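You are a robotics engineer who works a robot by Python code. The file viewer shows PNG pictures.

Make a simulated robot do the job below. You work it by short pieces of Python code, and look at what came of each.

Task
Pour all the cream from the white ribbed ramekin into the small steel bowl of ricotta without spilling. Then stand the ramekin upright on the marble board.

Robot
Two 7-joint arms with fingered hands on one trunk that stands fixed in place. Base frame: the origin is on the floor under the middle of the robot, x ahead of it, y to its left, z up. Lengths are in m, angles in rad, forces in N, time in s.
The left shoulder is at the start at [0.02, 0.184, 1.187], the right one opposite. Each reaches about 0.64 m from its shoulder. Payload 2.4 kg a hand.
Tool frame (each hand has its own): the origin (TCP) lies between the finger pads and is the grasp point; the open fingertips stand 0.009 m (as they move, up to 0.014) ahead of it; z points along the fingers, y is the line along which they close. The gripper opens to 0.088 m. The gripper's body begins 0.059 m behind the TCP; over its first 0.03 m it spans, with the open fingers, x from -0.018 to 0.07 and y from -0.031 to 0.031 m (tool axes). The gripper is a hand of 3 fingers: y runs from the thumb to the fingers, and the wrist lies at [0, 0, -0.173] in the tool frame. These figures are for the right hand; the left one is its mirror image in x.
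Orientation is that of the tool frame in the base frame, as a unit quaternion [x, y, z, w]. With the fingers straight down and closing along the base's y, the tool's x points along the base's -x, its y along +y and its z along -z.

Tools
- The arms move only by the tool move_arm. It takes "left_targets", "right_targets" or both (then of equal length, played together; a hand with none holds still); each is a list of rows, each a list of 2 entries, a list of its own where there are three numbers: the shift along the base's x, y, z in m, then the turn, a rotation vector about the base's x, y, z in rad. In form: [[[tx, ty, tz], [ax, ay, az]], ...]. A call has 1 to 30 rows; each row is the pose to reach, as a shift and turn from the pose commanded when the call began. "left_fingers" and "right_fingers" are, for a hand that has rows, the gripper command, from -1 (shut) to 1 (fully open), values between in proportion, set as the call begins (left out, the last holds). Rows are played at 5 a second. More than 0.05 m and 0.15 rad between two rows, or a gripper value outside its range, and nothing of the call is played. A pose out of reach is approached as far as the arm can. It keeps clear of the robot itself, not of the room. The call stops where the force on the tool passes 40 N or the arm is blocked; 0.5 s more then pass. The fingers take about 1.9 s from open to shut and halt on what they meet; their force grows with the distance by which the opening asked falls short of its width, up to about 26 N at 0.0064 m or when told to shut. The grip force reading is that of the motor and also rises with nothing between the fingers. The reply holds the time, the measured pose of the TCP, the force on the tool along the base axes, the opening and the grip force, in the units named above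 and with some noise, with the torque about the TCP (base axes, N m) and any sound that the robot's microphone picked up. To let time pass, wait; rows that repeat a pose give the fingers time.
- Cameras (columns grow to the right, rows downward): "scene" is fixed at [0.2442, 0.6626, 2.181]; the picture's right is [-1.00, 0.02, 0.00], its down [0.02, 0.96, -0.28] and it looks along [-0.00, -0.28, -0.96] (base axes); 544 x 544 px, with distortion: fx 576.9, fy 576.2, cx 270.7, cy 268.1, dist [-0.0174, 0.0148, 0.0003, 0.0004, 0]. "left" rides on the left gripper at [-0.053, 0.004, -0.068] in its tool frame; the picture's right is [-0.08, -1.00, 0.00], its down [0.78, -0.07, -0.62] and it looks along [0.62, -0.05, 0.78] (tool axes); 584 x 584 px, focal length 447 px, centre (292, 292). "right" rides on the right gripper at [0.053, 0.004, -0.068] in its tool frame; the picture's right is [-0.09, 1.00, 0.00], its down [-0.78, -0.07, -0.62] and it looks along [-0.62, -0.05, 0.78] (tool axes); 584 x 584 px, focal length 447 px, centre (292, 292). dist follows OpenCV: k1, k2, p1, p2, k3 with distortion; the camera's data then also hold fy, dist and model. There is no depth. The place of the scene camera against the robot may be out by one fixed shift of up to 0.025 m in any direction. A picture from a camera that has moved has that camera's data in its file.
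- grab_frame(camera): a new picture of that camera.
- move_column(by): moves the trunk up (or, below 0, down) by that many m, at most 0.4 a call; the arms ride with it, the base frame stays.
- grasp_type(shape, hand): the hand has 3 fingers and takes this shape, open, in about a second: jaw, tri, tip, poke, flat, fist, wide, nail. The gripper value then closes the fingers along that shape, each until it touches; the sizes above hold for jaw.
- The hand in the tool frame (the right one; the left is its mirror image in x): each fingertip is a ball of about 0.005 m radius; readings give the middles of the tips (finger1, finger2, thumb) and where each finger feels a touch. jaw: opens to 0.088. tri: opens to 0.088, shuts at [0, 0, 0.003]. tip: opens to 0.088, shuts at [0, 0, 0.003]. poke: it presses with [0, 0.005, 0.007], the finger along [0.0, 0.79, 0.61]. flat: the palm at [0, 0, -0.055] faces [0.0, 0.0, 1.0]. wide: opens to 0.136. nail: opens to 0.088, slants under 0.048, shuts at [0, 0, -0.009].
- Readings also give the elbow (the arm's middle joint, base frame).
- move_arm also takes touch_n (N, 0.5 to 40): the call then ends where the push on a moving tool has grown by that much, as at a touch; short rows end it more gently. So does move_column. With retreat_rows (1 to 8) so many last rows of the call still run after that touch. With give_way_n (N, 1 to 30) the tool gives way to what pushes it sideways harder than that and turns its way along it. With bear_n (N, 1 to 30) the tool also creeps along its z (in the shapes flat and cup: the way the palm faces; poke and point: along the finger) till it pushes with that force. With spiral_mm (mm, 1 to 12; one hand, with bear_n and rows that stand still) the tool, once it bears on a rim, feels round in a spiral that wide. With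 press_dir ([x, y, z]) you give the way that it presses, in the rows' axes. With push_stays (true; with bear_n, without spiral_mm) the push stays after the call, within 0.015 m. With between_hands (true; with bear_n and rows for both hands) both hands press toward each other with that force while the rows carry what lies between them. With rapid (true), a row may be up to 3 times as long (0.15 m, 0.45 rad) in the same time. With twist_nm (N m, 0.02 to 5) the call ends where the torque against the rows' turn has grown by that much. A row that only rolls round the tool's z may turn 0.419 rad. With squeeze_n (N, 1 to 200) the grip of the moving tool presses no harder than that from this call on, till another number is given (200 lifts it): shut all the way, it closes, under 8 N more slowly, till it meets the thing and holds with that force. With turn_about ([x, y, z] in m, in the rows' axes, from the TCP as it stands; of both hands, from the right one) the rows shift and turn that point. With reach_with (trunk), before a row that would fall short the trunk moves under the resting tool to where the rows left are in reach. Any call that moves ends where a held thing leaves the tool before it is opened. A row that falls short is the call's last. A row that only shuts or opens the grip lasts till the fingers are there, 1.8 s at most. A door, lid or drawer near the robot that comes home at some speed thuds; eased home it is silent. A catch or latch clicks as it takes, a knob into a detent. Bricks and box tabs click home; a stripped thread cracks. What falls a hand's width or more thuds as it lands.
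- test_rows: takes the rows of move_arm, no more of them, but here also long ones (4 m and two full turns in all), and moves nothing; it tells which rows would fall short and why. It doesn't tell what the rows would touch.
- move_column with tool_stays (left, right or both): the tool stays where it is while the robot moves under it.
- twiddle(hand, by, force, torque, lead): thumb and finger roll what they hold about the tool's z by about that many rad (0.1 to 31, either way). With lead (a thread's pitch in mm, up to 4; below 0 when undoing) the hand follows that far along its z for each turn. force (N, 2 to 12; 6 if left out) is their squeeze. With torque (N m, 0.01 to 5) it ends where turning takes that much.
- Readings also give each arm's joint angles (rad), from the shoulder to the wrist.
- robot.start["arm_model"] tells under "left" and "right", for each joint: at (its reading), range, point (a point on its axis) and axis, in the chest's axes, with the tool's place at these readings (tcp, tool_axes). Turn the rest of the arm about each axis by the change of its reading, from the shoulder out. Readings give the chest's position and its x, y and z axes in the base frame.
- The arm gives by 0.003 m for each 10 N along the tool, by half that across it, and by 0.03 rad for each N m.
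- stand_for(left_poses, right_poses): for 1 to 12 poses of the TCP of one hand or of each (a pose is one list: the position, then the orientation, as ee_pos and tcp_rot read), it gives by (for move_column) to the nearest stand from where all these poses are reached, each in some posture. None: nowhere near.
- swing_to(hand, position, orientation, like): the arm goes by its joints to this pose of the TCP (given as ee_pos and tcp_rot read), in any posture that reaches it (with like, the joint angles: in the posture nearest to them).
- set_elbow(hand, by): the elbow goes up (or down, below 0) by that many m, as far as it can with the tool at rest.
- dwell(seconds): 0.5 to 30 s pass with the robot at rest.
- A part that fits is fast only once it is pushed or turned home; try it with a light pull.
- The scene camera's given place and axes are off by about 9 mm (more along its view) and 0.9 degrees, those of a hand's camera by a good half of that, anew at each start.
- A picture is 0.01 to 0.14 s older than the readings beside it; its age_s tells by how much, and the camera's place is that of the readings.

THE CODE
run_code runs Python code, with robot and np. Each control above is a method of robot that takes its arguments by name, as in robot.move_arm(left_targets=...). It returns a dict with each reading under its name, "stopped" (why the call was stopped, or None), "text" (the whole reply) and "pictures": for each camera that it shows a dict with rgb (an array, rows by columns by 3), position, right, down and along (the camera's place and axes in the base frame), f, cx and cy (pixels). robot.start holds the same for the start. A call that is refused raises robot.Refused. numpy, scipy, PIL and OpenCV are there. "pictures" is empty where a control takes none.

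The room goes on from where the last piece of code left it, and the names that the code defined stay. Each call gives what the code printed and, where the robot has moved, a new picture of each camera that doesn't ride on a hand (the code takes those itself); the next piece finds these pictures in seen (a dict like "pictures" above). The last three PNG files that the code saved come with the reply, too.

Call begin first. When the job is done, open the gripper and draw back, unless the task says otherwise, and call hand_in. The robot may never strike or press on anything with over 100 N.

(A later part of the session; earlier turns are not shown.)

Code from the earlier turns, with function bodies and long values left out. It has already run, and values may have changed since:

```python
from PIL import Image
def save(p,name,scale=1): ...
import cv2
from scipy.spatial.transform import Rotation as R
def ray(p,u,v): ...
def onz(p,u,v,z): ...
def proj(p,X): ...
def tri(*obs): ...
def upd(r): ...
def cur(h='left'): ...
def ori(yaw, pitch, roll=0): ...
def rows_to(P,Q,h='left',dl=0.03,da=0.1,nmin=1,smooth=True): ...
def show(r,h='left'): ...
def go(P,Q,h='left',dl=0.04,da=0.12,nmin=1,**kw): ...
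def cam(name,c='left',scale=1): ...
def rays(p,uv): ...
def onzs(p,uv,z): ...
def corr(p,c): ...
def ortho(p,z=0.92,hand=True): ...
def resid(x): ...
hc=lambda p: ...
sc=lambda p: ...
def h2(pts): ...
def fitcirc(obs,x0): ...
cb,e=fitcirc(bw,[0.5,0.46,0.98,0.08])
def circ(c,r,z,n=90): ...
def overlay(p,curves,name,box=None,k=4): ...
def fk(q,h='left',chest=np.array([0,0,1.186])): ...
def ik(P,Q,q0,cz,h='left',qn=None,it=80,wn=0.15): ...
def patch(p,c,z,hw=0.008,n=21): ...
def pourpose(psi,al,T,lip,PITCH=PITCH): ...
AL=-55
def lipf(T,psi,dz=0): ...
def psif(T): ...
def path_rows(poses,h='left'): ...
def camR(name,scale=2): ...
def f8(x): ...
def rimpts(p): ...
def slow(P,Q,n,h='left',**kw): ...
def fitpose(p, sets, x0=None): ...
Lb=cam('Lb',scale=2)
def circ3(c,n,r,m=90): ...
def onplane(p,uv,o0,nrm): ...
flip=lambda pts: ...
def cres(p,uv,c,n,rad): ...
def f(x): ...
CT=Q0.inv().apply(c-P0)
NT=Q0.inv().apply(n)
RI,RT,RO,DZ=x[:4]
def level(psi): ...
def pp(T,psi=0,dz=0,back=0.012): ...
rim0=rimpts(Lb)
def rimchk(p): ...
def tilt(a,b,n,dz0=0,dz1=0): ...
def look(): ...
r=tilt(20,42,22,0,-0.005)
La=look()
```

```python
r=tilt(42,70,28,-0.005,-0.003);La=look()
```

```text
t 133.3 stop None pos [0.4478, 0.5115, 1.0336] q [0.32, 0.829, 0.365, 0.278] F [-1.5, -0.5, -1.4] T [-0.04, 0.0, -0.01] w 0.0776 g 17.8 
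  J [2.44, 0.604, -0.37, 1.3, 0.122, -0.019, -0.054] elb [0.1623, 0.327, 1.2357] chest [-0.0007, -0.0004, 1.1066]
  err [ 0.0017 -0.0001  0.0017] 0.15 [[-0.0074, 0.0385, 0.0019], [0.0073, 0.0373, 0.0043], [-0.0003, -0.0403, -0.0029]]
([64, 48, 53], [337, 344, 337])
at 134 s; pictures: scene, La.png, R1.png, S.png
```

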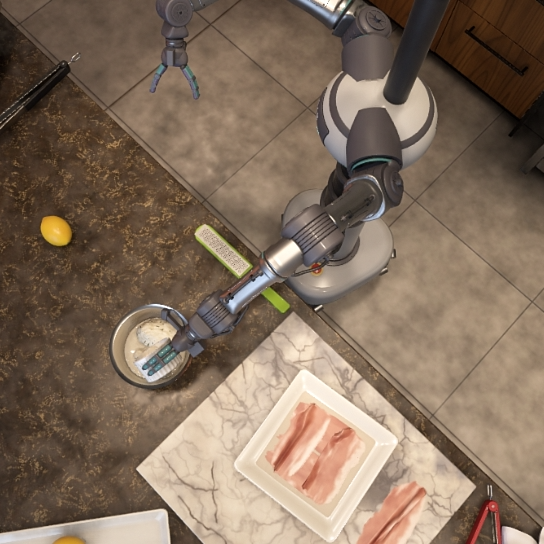

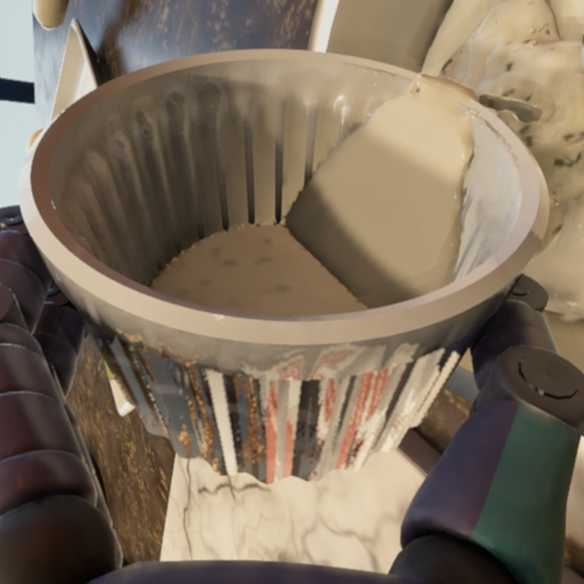

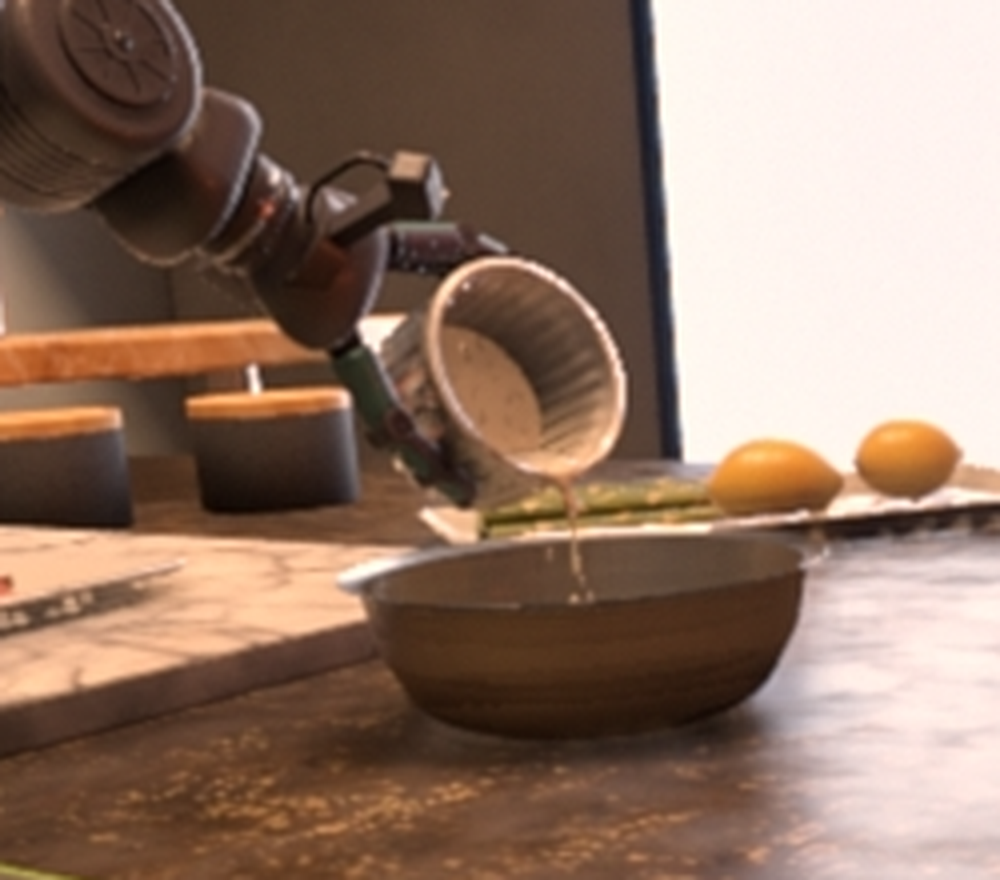

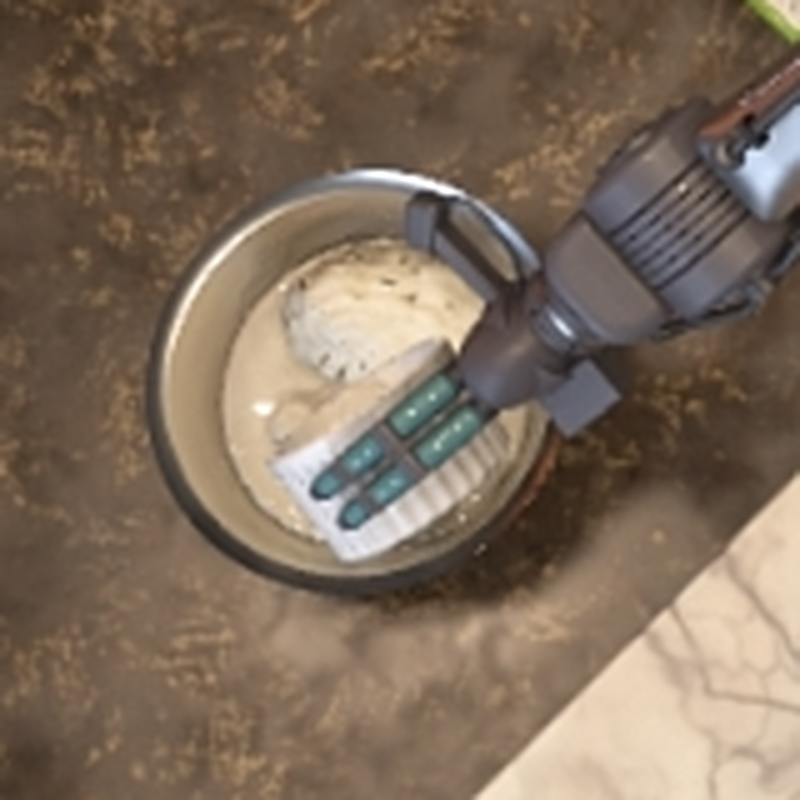

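```python
r=tilt(70,100,26,-0.003,-0.003);La=look()
```

```text
t 143.2 stop None pos [0.4584, 0.4907, 1.033] q [0.425, 0.762, 0.482, 0.077] F [0.1, 0.1, -1.4] T [-0.02, -0.01, 0.02] w 0.078 g 18.4 
  J [2.142, 0.112, -0.735, 1.311, 0.239, -0.024, 0.063] elb [0.2303, 0.2304, 1.2141] chest [-0.0008, -0.0004, 1.1066]
  err [-0.0014 -0.0013 -0.0019] 0.47 [[-0.0077, 0.0389, 0.0018], [0.0083, 0.0378, 0.0035], [0.0002, -0.0408, -0.0017]]
([51, 46, 52], [374, 345, 370])
at 144 s; pictures: scene, La.png, R1.png, S.png
```

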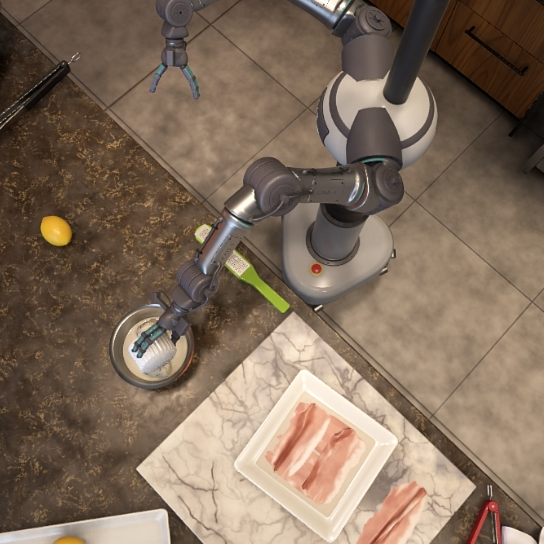

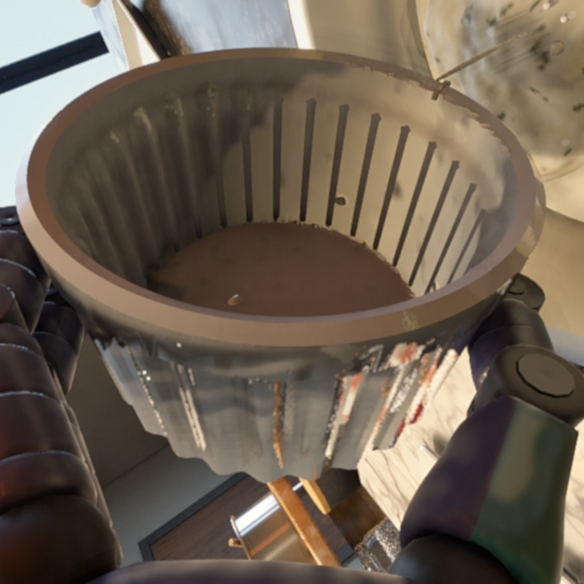

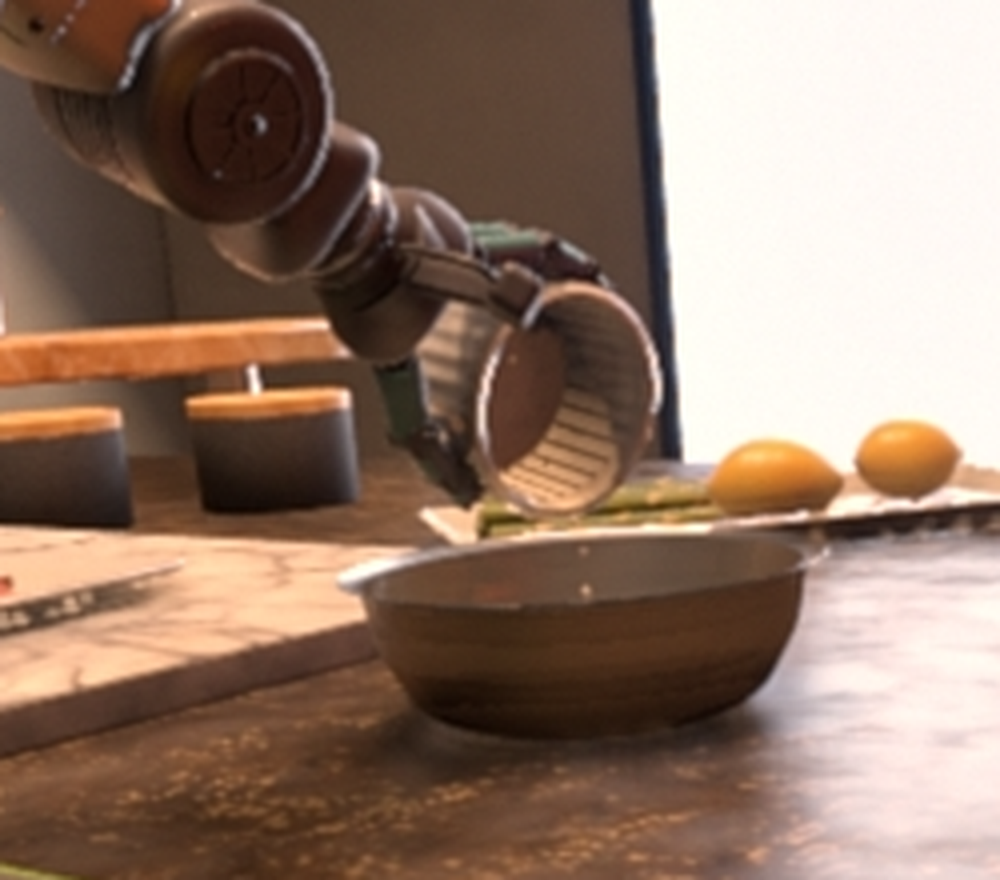

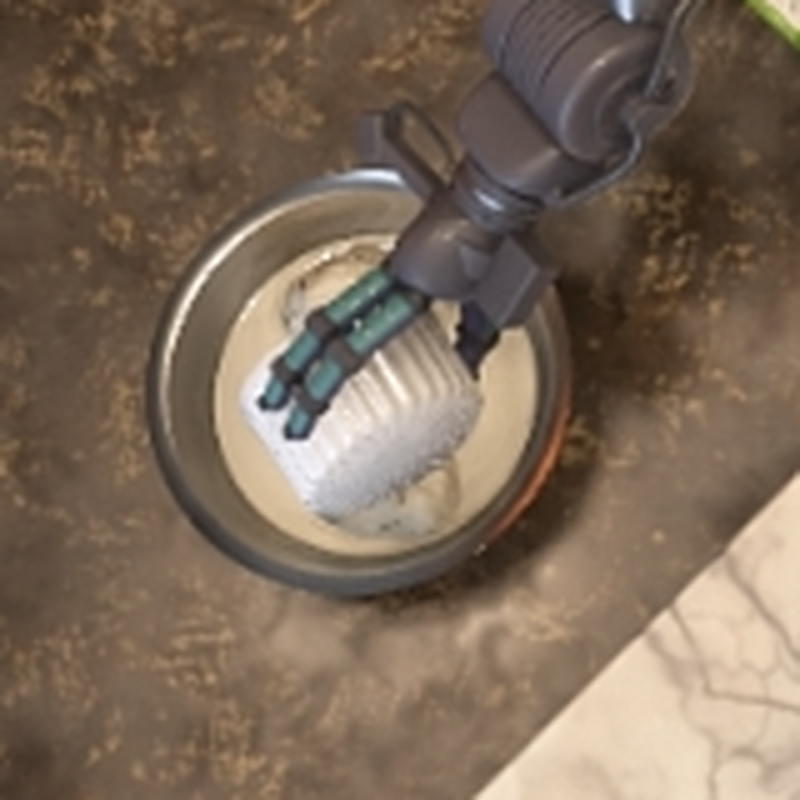

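```python
r=tilt(100,120,16,-0.003,-0.003)
r=upd(robot.dwell(seconds=12));print(r['left_mean force'],r['left_touch']);La=look()
```

```text
t 151.5 stop None pos [0.4717, 0.476, 1.0405] q [0.474, 0.692, 0.54, -0.064] F [0.7, 0.0, -1.9] T [-0.02, -0.01, 0.02] w 0.0781 g 17.5 
  J [1.878, -0.122, -1.063, 1.22, 0.257, -0.173, 0.178] elb [0.2518, 0.1782, 1.1676] chest [-0.0007, -0.0005, 1.1066]
  err [ 0.0013 -0.0008  0.0001] 0.35 [[-0.0084, 0.0392, 0.0008], [0.0072, 0.0377, 0.003], [-0.0001, -0.0398, -0.002]]
[0.03, -0.06, -1.39] [[-0.0086, 0.0386, 0.0017], [0.006, 0.0385, 0.0022], [-0.0001, -0.0393, -0.0021]]
([45, 32, 52], [340, 373, 346])
at 164 s; pictures: scene, La.png, R1.png, S.png
```

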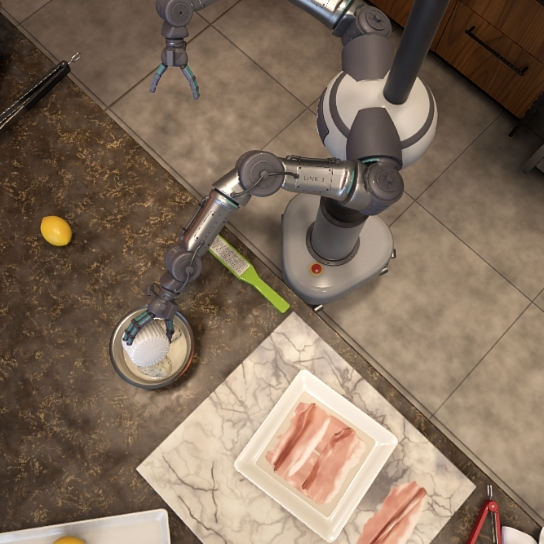

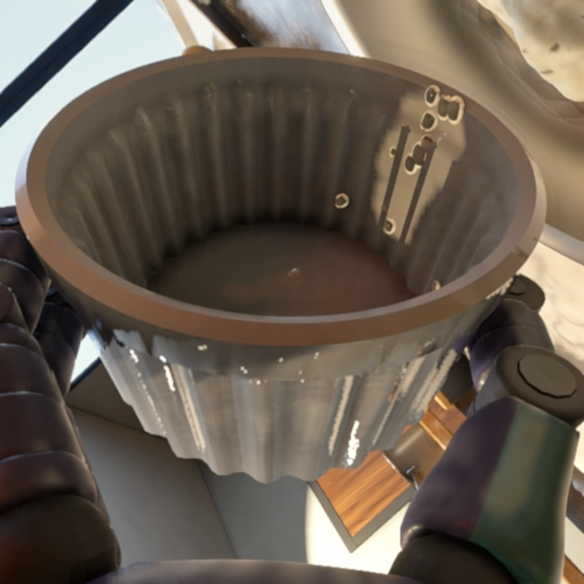

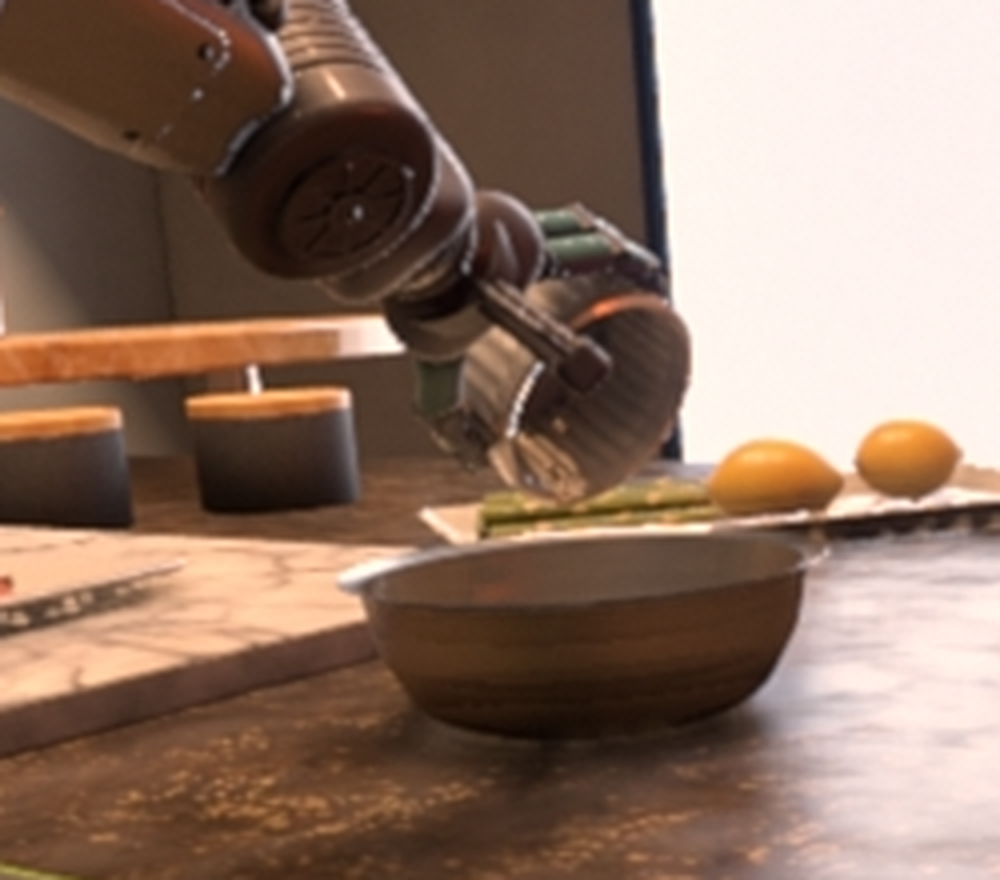

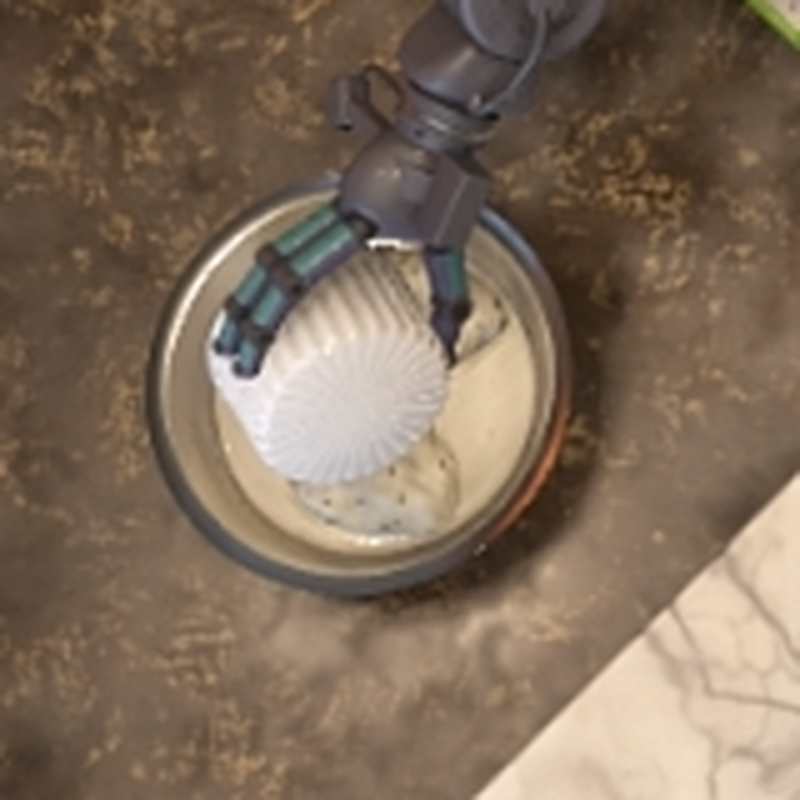

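```python
r=tilt(120,130,10,-0.003,-0.002)
r=upd(robot.dwell(seconds=20));print(r['left_mean force'],r['left_touch']);La=look()
```

```text
t 165.8 stop None pos [0.4746, 0.4714, 1.0403] q [0.494, 0.65, 0.563, -0.128] F [-0.1, -0.9, -1.2] T [0.0, 0.04, -0.04] w 0.0775 g 17.9 
  J [1.752, -0.188, -1.211, 1.185, 0.234, -0.234, 0.229] elb [0.2575, 0.1661, 1.1417] chest [-0.0008, -0.0006, 1.1066]
  err [-0.0011  0.0021  0.0005] 0.32 [[-0.0085, 0.0385, 0.0008], [0.0072, 0.0382, 0.0022], [-0.0007, -0.0392, -0.0021]]
[-0.02, -0.03, -1.37] [[-0.0074, 0.0388, 0.001], [0.0072, 0.0385, 0.0024], [0.0001, -0.0402, -0.0022]]
([51, 37, 51], [374, 323, 376])
at 186 s; pictures: scene, La.png, R1.png, S.png
```

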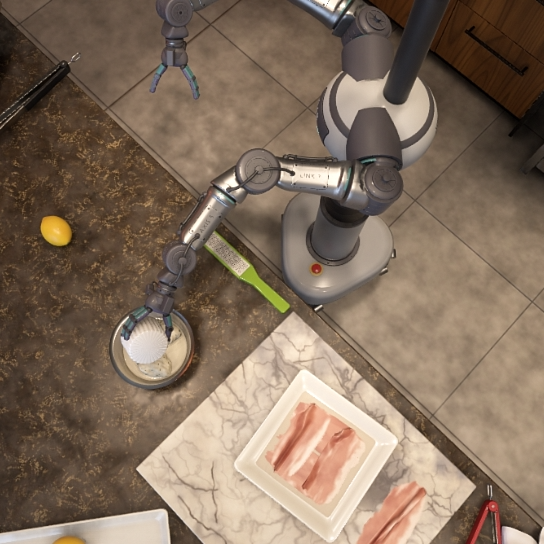

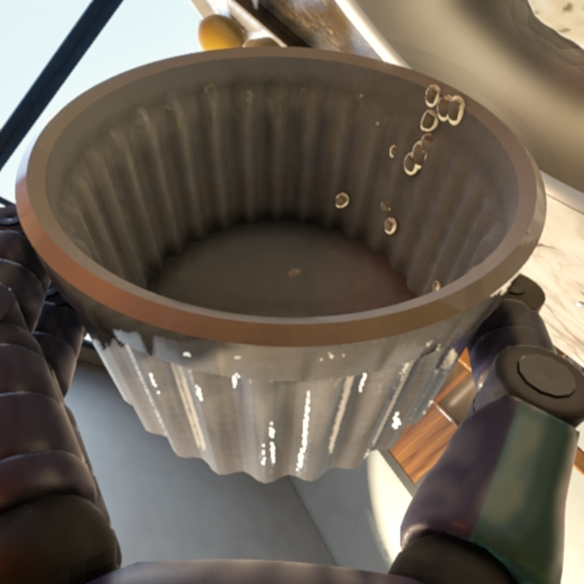

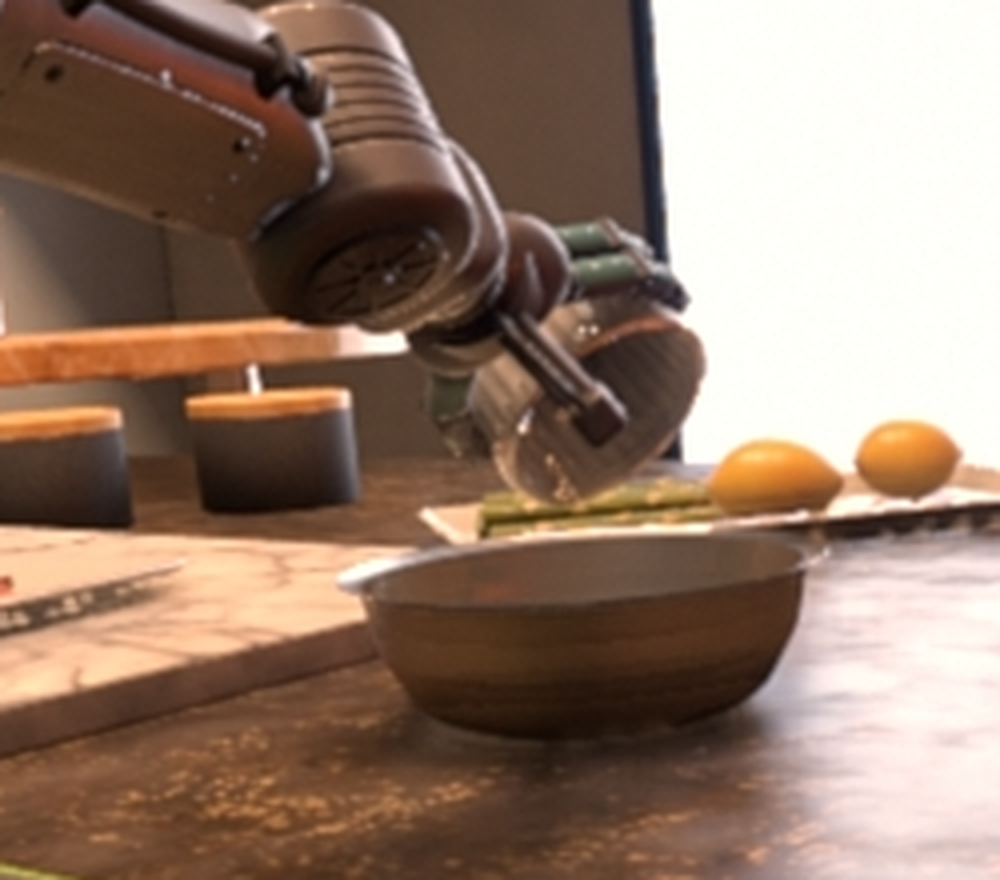

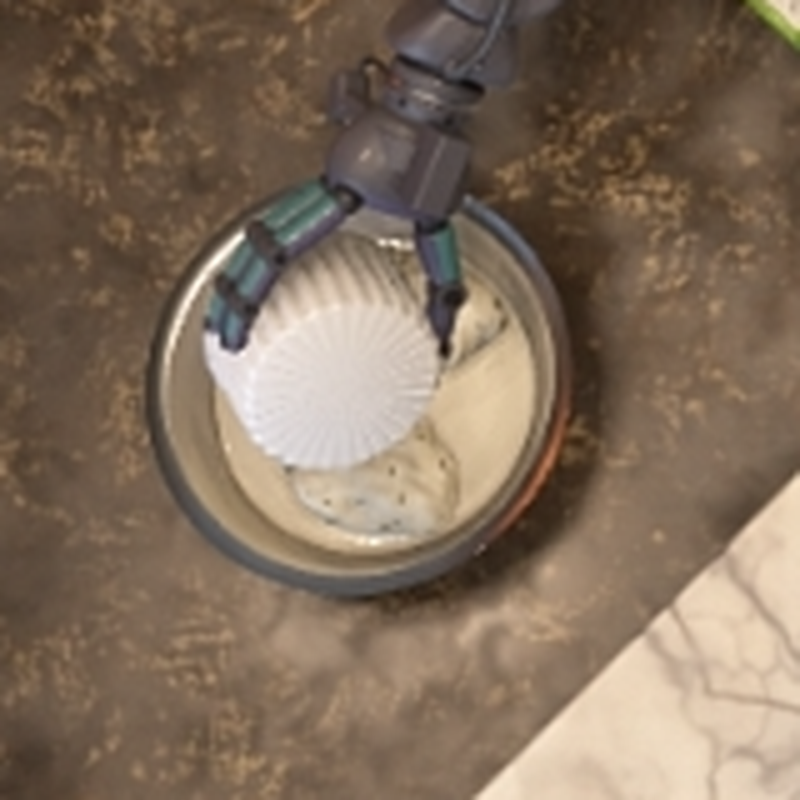

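```python
r=tilt(130,65,22,-0.002,0.005)
r=tilt(65,0,22,0.005,0.015)
r=upd(robot.dwell(seconds=3));print(r['left_mean force'],r['left_touch'])
La=look();Lc=La;save(Lc,'La.png',2)
```

```text
t 190.5 stop None pos [0.4452, 0.5144, 1.0393] q [0.302, 0.834, 0.344, 0.307] F [0.3, -0.2, -1.3] T [0.01, 0.06, 0.03] w 0.0777 g 18.2 
  J [2.491, 0.667, -0.339, 1.288, 0.124, -0.058, -0.073] elb [0.153, 0.3378, 1.2367] chest [-0.0009, -0.0003, 1.1066]
  err [ 0.0009  0.0002 -0.0012] 0.27 [[-0.0085, 0.0391, 0.0014], [0.0075, 0.038, 0.0044], [0.0008, -0.04, -0.0033]]
t 195.2 stop None pos [0.4383, 0.5194, 1.0223] q [0.013, 0.76, 0.015, 0.65] F [1.0, 0.2, -1.8] T [-0.02, -0.03, 0.0] w 0.0777 g 17.7 
  J [2.037, 1.4, 0.702, 1.1, 0.654, -0.4, -0.518] elb [0.0814, 0.4181, 1.1121] chest [-0.0008, -0.0004, 1.1066]
  err [-0.0017 -0.0009  0.    ] 0.09 [[-0.0078, 0.0388, 0.001], [0.0075, 0.038, 0.0043], [-0.0008, -0.0403, -0.0031]]
[-0.19, 0.15, -1.25] [[-0.0073, 0.0393, 0.0012], [0.0065, 0.038, 0.0039], [0.0, -0.0403, -0.0035]]
([54, 49, 55], [333, 339, 332])
at 198 s; pictures: scene, R1.png, S.png, La.png
```

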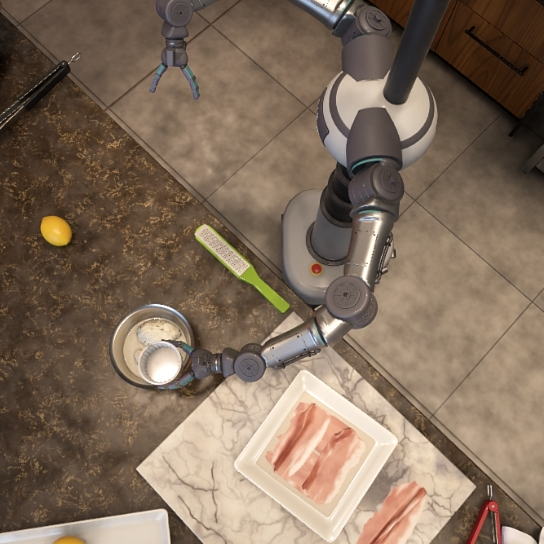

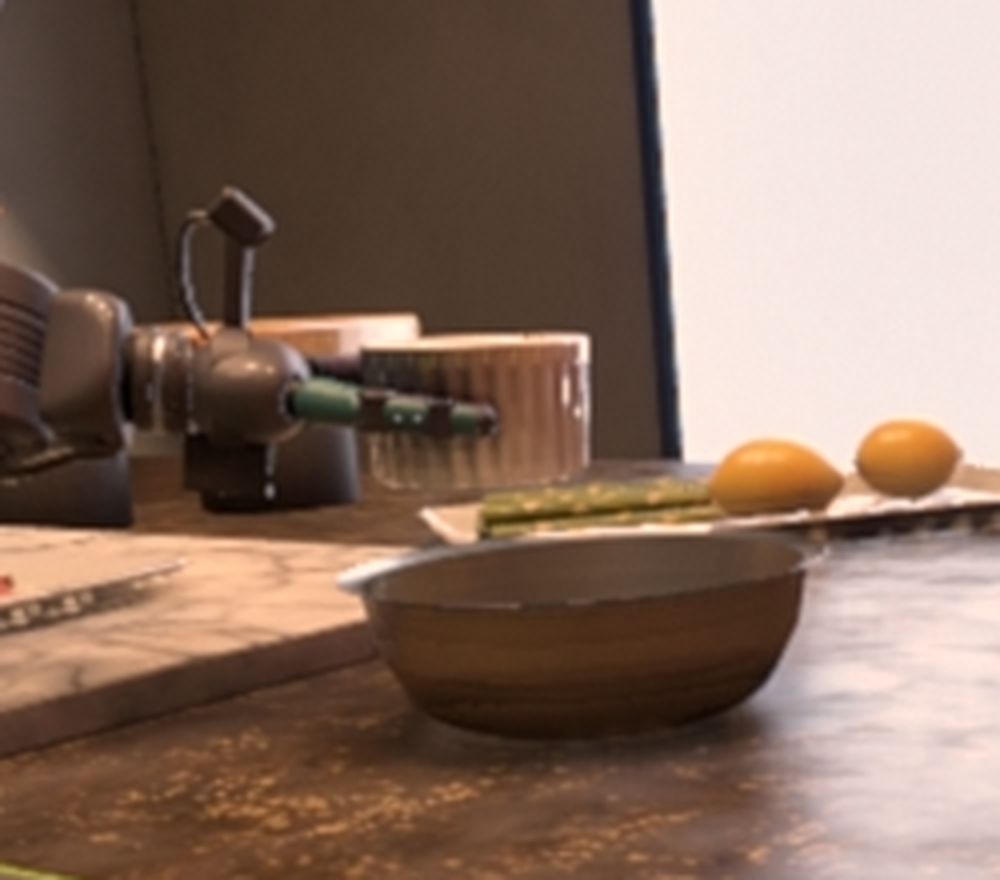

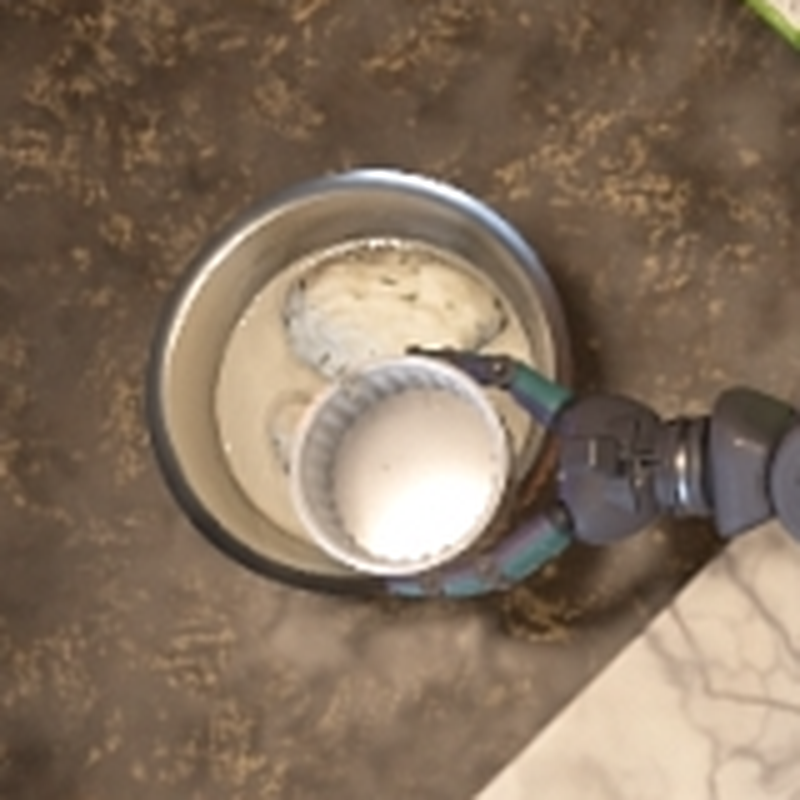

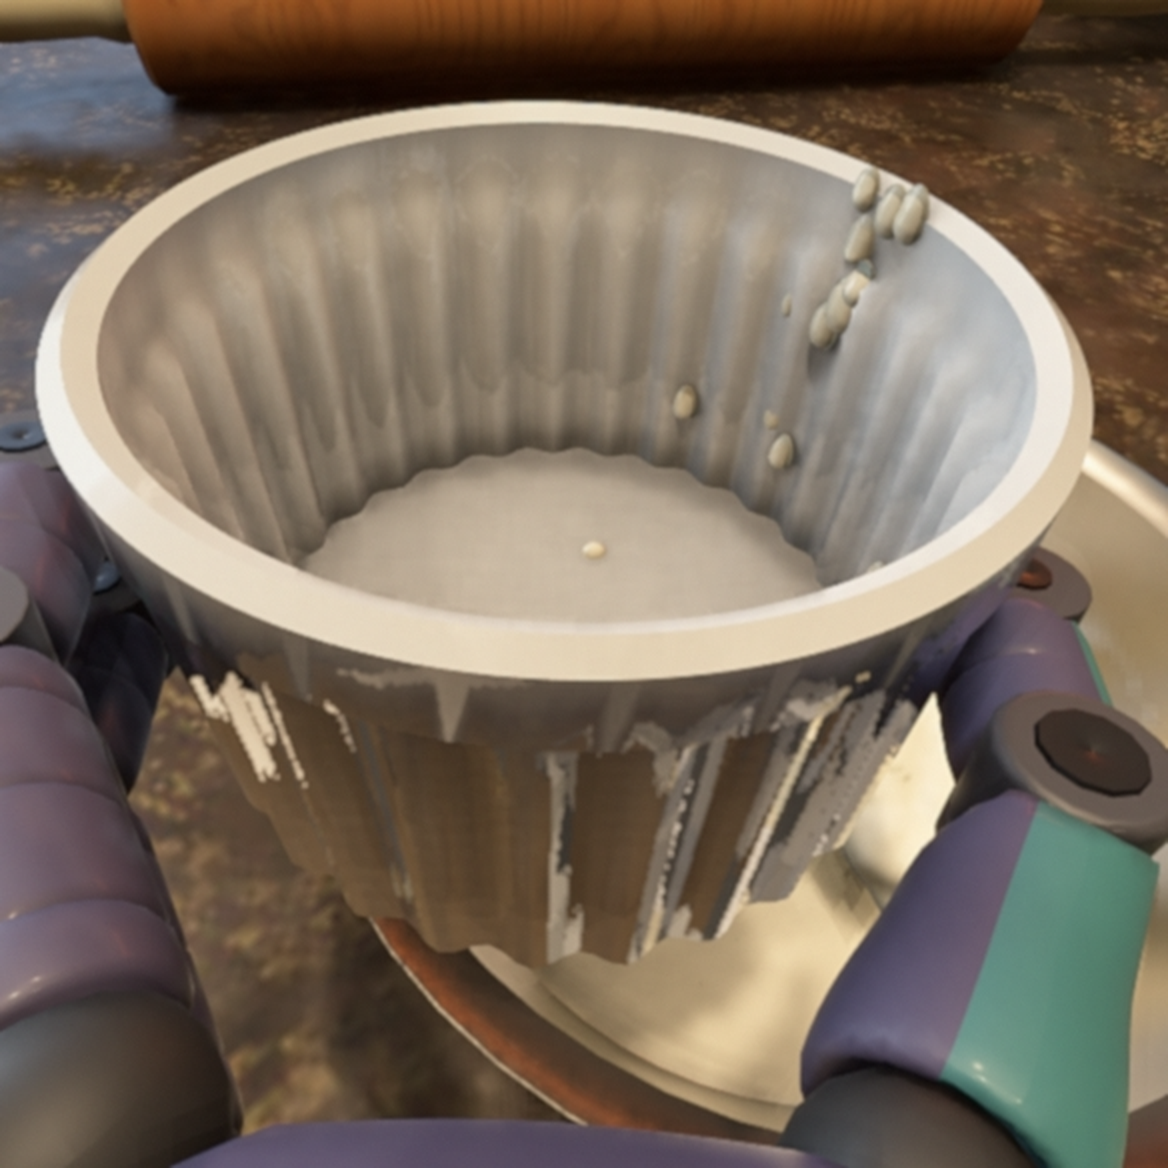

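```python
def placeQ(psi,extra):
    e2=np.array([-np.sin(np.radians(psi)),np.cos(np.radians(psi)),0]);return R.from_rotvec(e2*np.radians(extra))*level(psi)
QP=placeQ(45,5)
BT=CT-0.05*NT   # bottom centre in tool frame
ZB=0.930
def tcp_for(xy,h,Q): return np.r_[xy,ZB+h]-Q.apply(BT)
TG=np.array([0.362,0.660])
P=tcp_for(TG,0.07,QP);print(P)
print(robot.test_rows(left_targets=rows_to(tcp_for(TG,0.0,QP),QP))['text'])
r=slow(P,QP,26)
r=slow(tcp_for(TG,0.025,QP),QP,10)
La=cam('La');print(rimchk(La),r['left_touch'])
def sideview(name='R1.png',box=(40,120,290,320)):
    p=robot.grab_frame(camera='right')['pictures']['right'];Image.fromarray(p['rgb'][::-1,::-1][box[1]:box[3],box[0]:box[2]]).resize(((box[2]-box[0])*4,(box[3]-box[1])*4),Image.LANCZOS).save(name);return p
def topview(name='S.png'):
    p=robot.grab_frame(camera='scene')['pictures']['scene'];Image.fromarray(p['rgb'][290:520,100:330]).resize((920,920),Image.LANCZOS).save(name);return p
R2=sideview();S2=topview()
```

```text
[0.35706966 0.66006364 1.02766372]
every row is in reach
left fingertips at the last pose, as now bent (base frame): [[0.332, 0.693, 0.966], [0.331, 0.69, 0.951], [0.391, 0.632, 0.956]]
t 204.2 stop None pos [0.357, 0.6599, 1.0287] q [-0.29, 0.732, 0.249, 0.565] F [-0.4, -0.1, -1.4] T [-0.01, 0.01, -0.03] w 0.0776 g 18.6 
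  J [2.073, 1.536, 0.88, 1.105, 0.368, 0.347, -0.236] elb [0.0512, 0.4239, 1.1037] chest [0.0007, 0.0013, 1.1046]
t 206.3 stop None pos [0.3575, 0.6604, 0.9833] q [-0.29, 0.733, 0.248, 0.564] F [-0.4, 0.5, -0.9] T [0.02, -0.04, 0.01] w 0.0776 g 18.2 
  J [1.813, 1.464, 0.873, 1.033, -0.119, 0.312, 0.442] elb [0.0688, 0.4209, 1.0983] chest [0.0007, 0.0013, 1.1046]
([66, 61, 56], [331, 337, 329]) [[-0.0075, 0.039, 0.0008], [0.0065, 0.0384, 0.0037], [0.0005, -0.0398, -0.0027]]
at 206 s; pictures: scene, La.png, R1.png, S.png
```

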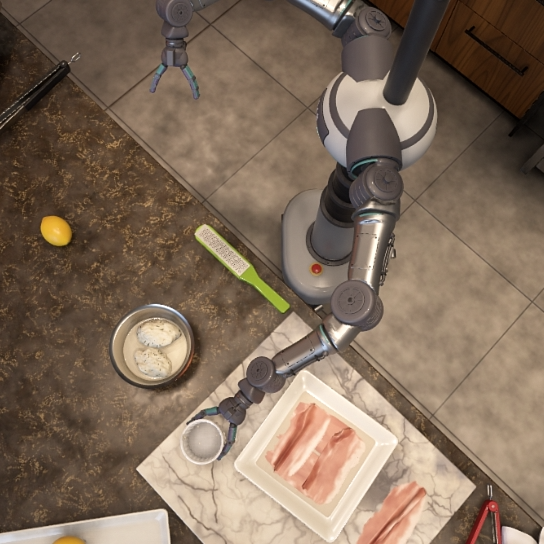

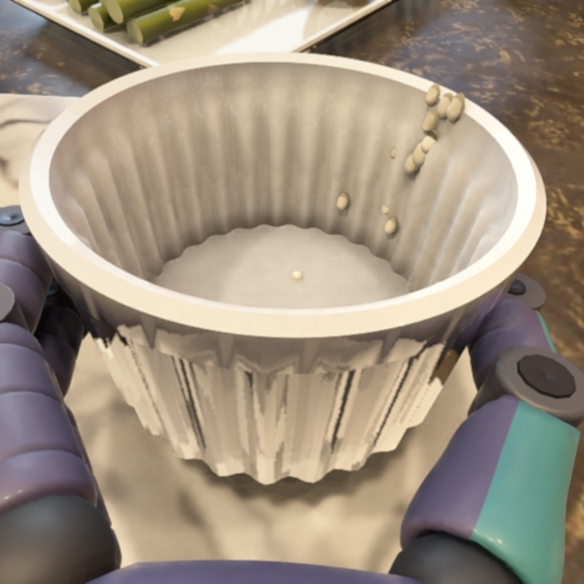

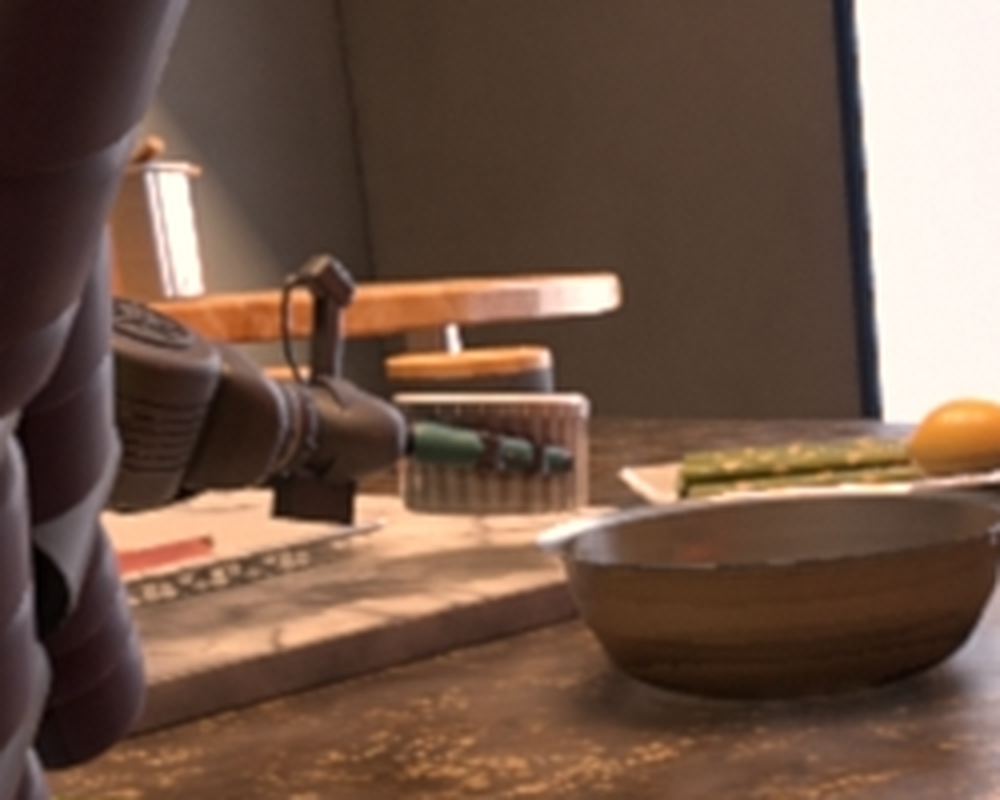

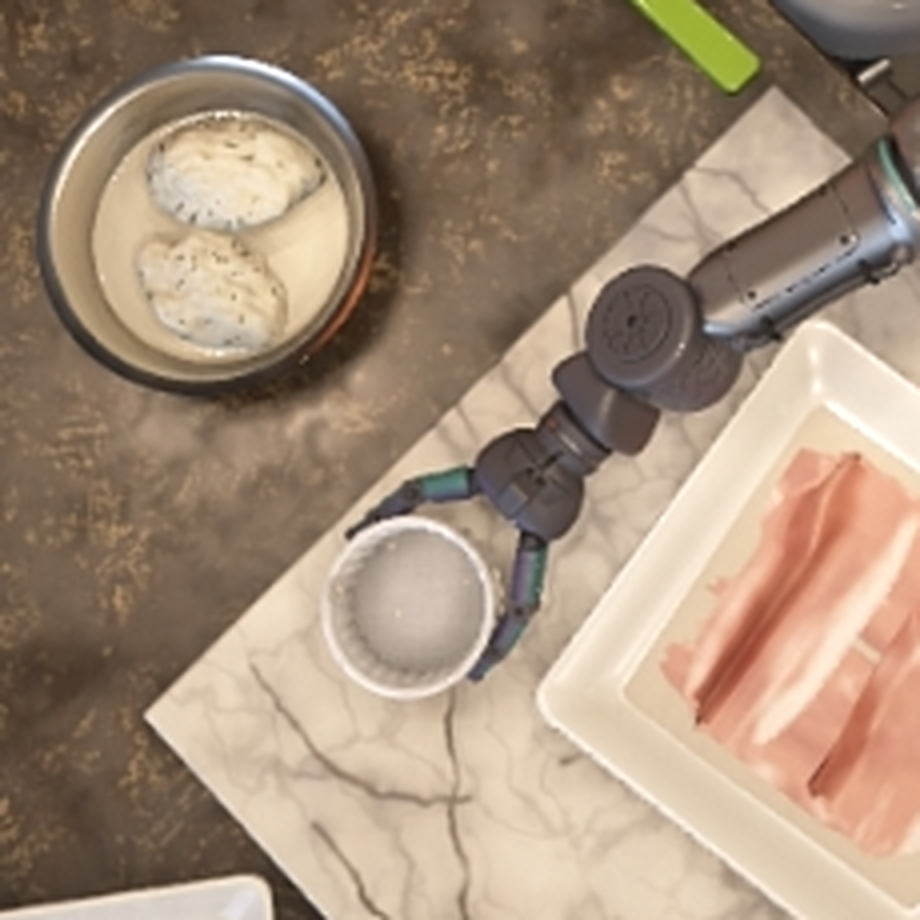

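```python
QP=placeQ(45,7.5);TG=np.array([0.361,0.663])
r=slow(tcp_for(TG,0.012,QP),QP,10)
r=upd(robot.dwell(seconds=1.5));print(r['left_mean force'],r['left_ft_torque'])
rows=[[[0,0,-0.001*k],[0,0,0]] for k in range(1,19)]
r=upd(robot.move_arm(left_targets=rows,touch_n=1.5));show(r)
r=upd(robot.dwell(seconds=2));print(r['left_mean force'],r['left_ft_torque'],cur()[0],'bottom z',(cur()[0]+cur()[1].apply(BT)).round(4))
La=cam('La');print(rimchk(La),r['left_touch']);R2=sideview()
```

```text
t 208.4 stop None pos [0.3572, 0.6647, 0.9685] q [-0.294, 0.743, 0.243, 0.549] F [1.0, -0.9, -1.0] T [-0.02, 0.0, 0.0] w 0.0776 g 17.7 
  J [1.756, 1.428, 0.859, 0.969, -0.12, 0.269, 0.51] elb [0.0774, 0.4172, 1.0956] chest [0.0007, 0.0013, 1.1046]
[-0.13, -0.2, -1.45] [0.01, 0.01, 0.02]
t 211.8 stop stopped in row 7 (left hand): the force on the tool changed by as much as was asked; the commanded pose now lies on the row's line, as far along as the tool got pos [0.3581, 0.6651, 0.9646] q [-0.293, 0.743, 0.242, 0.551] F [0.3, 0.3, -0.5] T [0.02, 0.0, 0.02] w 0.0776 g 17.9 
  J [1.709, 1.415, 0.881, 0.951, -0.176, 0.271, 0.585] elb [0.0802, 0.4163, 1.0928] chest [0.0007, 0.0011, 1.1046]
[0.04, -0.06, -0.26] [0.02, -0.03, -0.04] [0.3581 0.6651 0.9646] bottom z [0.3623 0.6643 0.9368]
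([48, 42, 48], [349, 355, 347]) [[-0.0076, 0.0389, 0.001], [0.0072, 0.0377, 0.0036], [0.0004, -0.0404, -0.0023]]
at 214 s; pictures: scene, La.png, R1.png
```

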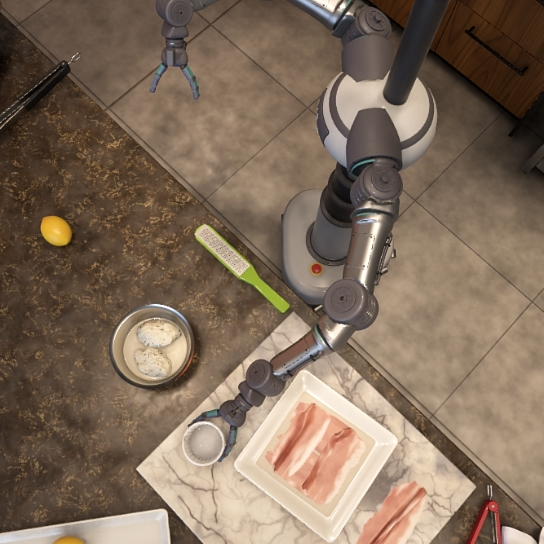

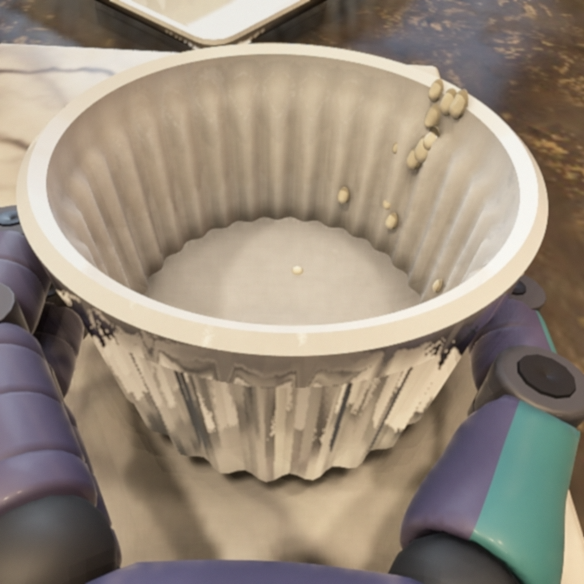

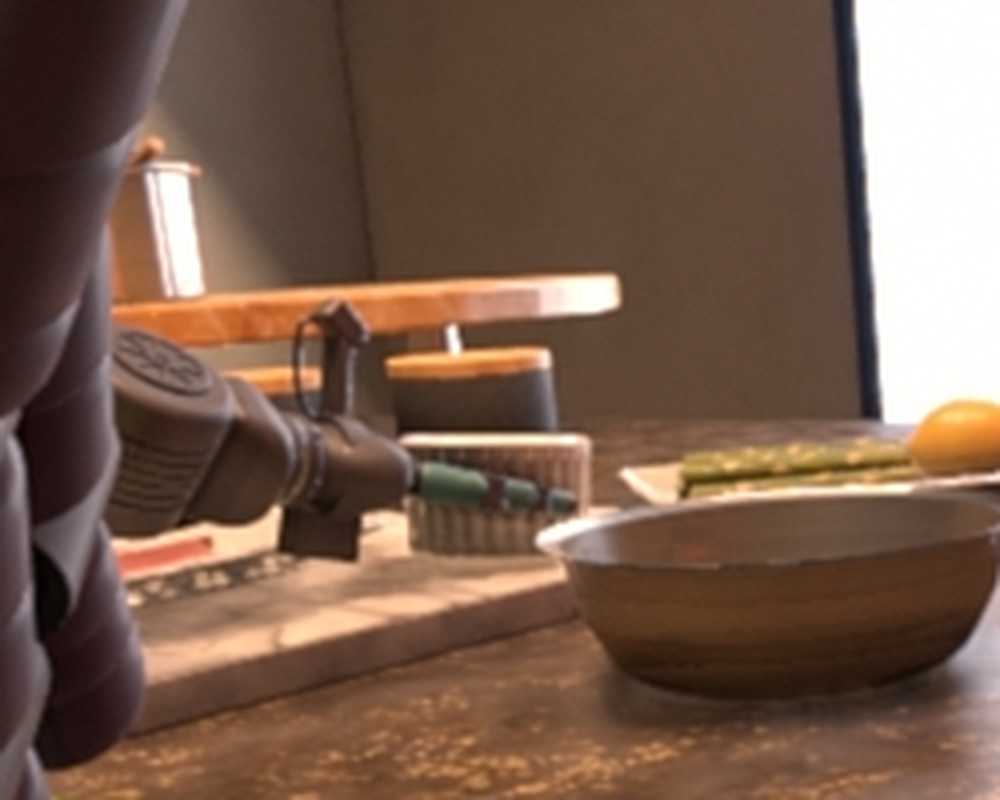

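```python
for k in range(6):
    r=upd(robot.move_arm(left_targets=[[[0,0,-0.001],[0,0,0]]]*6,touch_n=4))
    La=cam('La');mf=r.get('left_mean force');print(r['stopped'],r['left_ee_pos'],mf,r['left_ft_torque'],rimchk(La))
    if r['stopped'] or (mf and mf[2]>1.5): break
R2=sideview()
```

```text
None [0.3582, 0.6651, 0.9641] [-0.47, -0.45, 0.05] [0.03, 0.01, 0.03] ([46, 40, 46], [353, 359, 350])
None [0.3569, 0.6648, 0.9619] [-0.51, -0.73, 0.63] [0.06, -0.04, 0.02] ([42, 35, 41], [364, 369, 360])
None [0.3554, 0.6635, 0.9631] [-0.04, -0.46, 0.71] [0.03, -0.05, 0.02] ([38, 31, 37], [373, 378, 368])
None [0.3572, 0.6643, 0.9602] [-0.49, -0.86, 1.33] [0.12, 0.01, 0.02] ([48, 28, 33], [358, 364, 375])
None [0.3565, 0.6636, 0.959] [-0.26, -0.48, 3.04] [0.16, 0.04, 0.03] ([44, 25, 30], [362, 369, 358])
at 221 s; pictures: scene, La.png, R1.png
```

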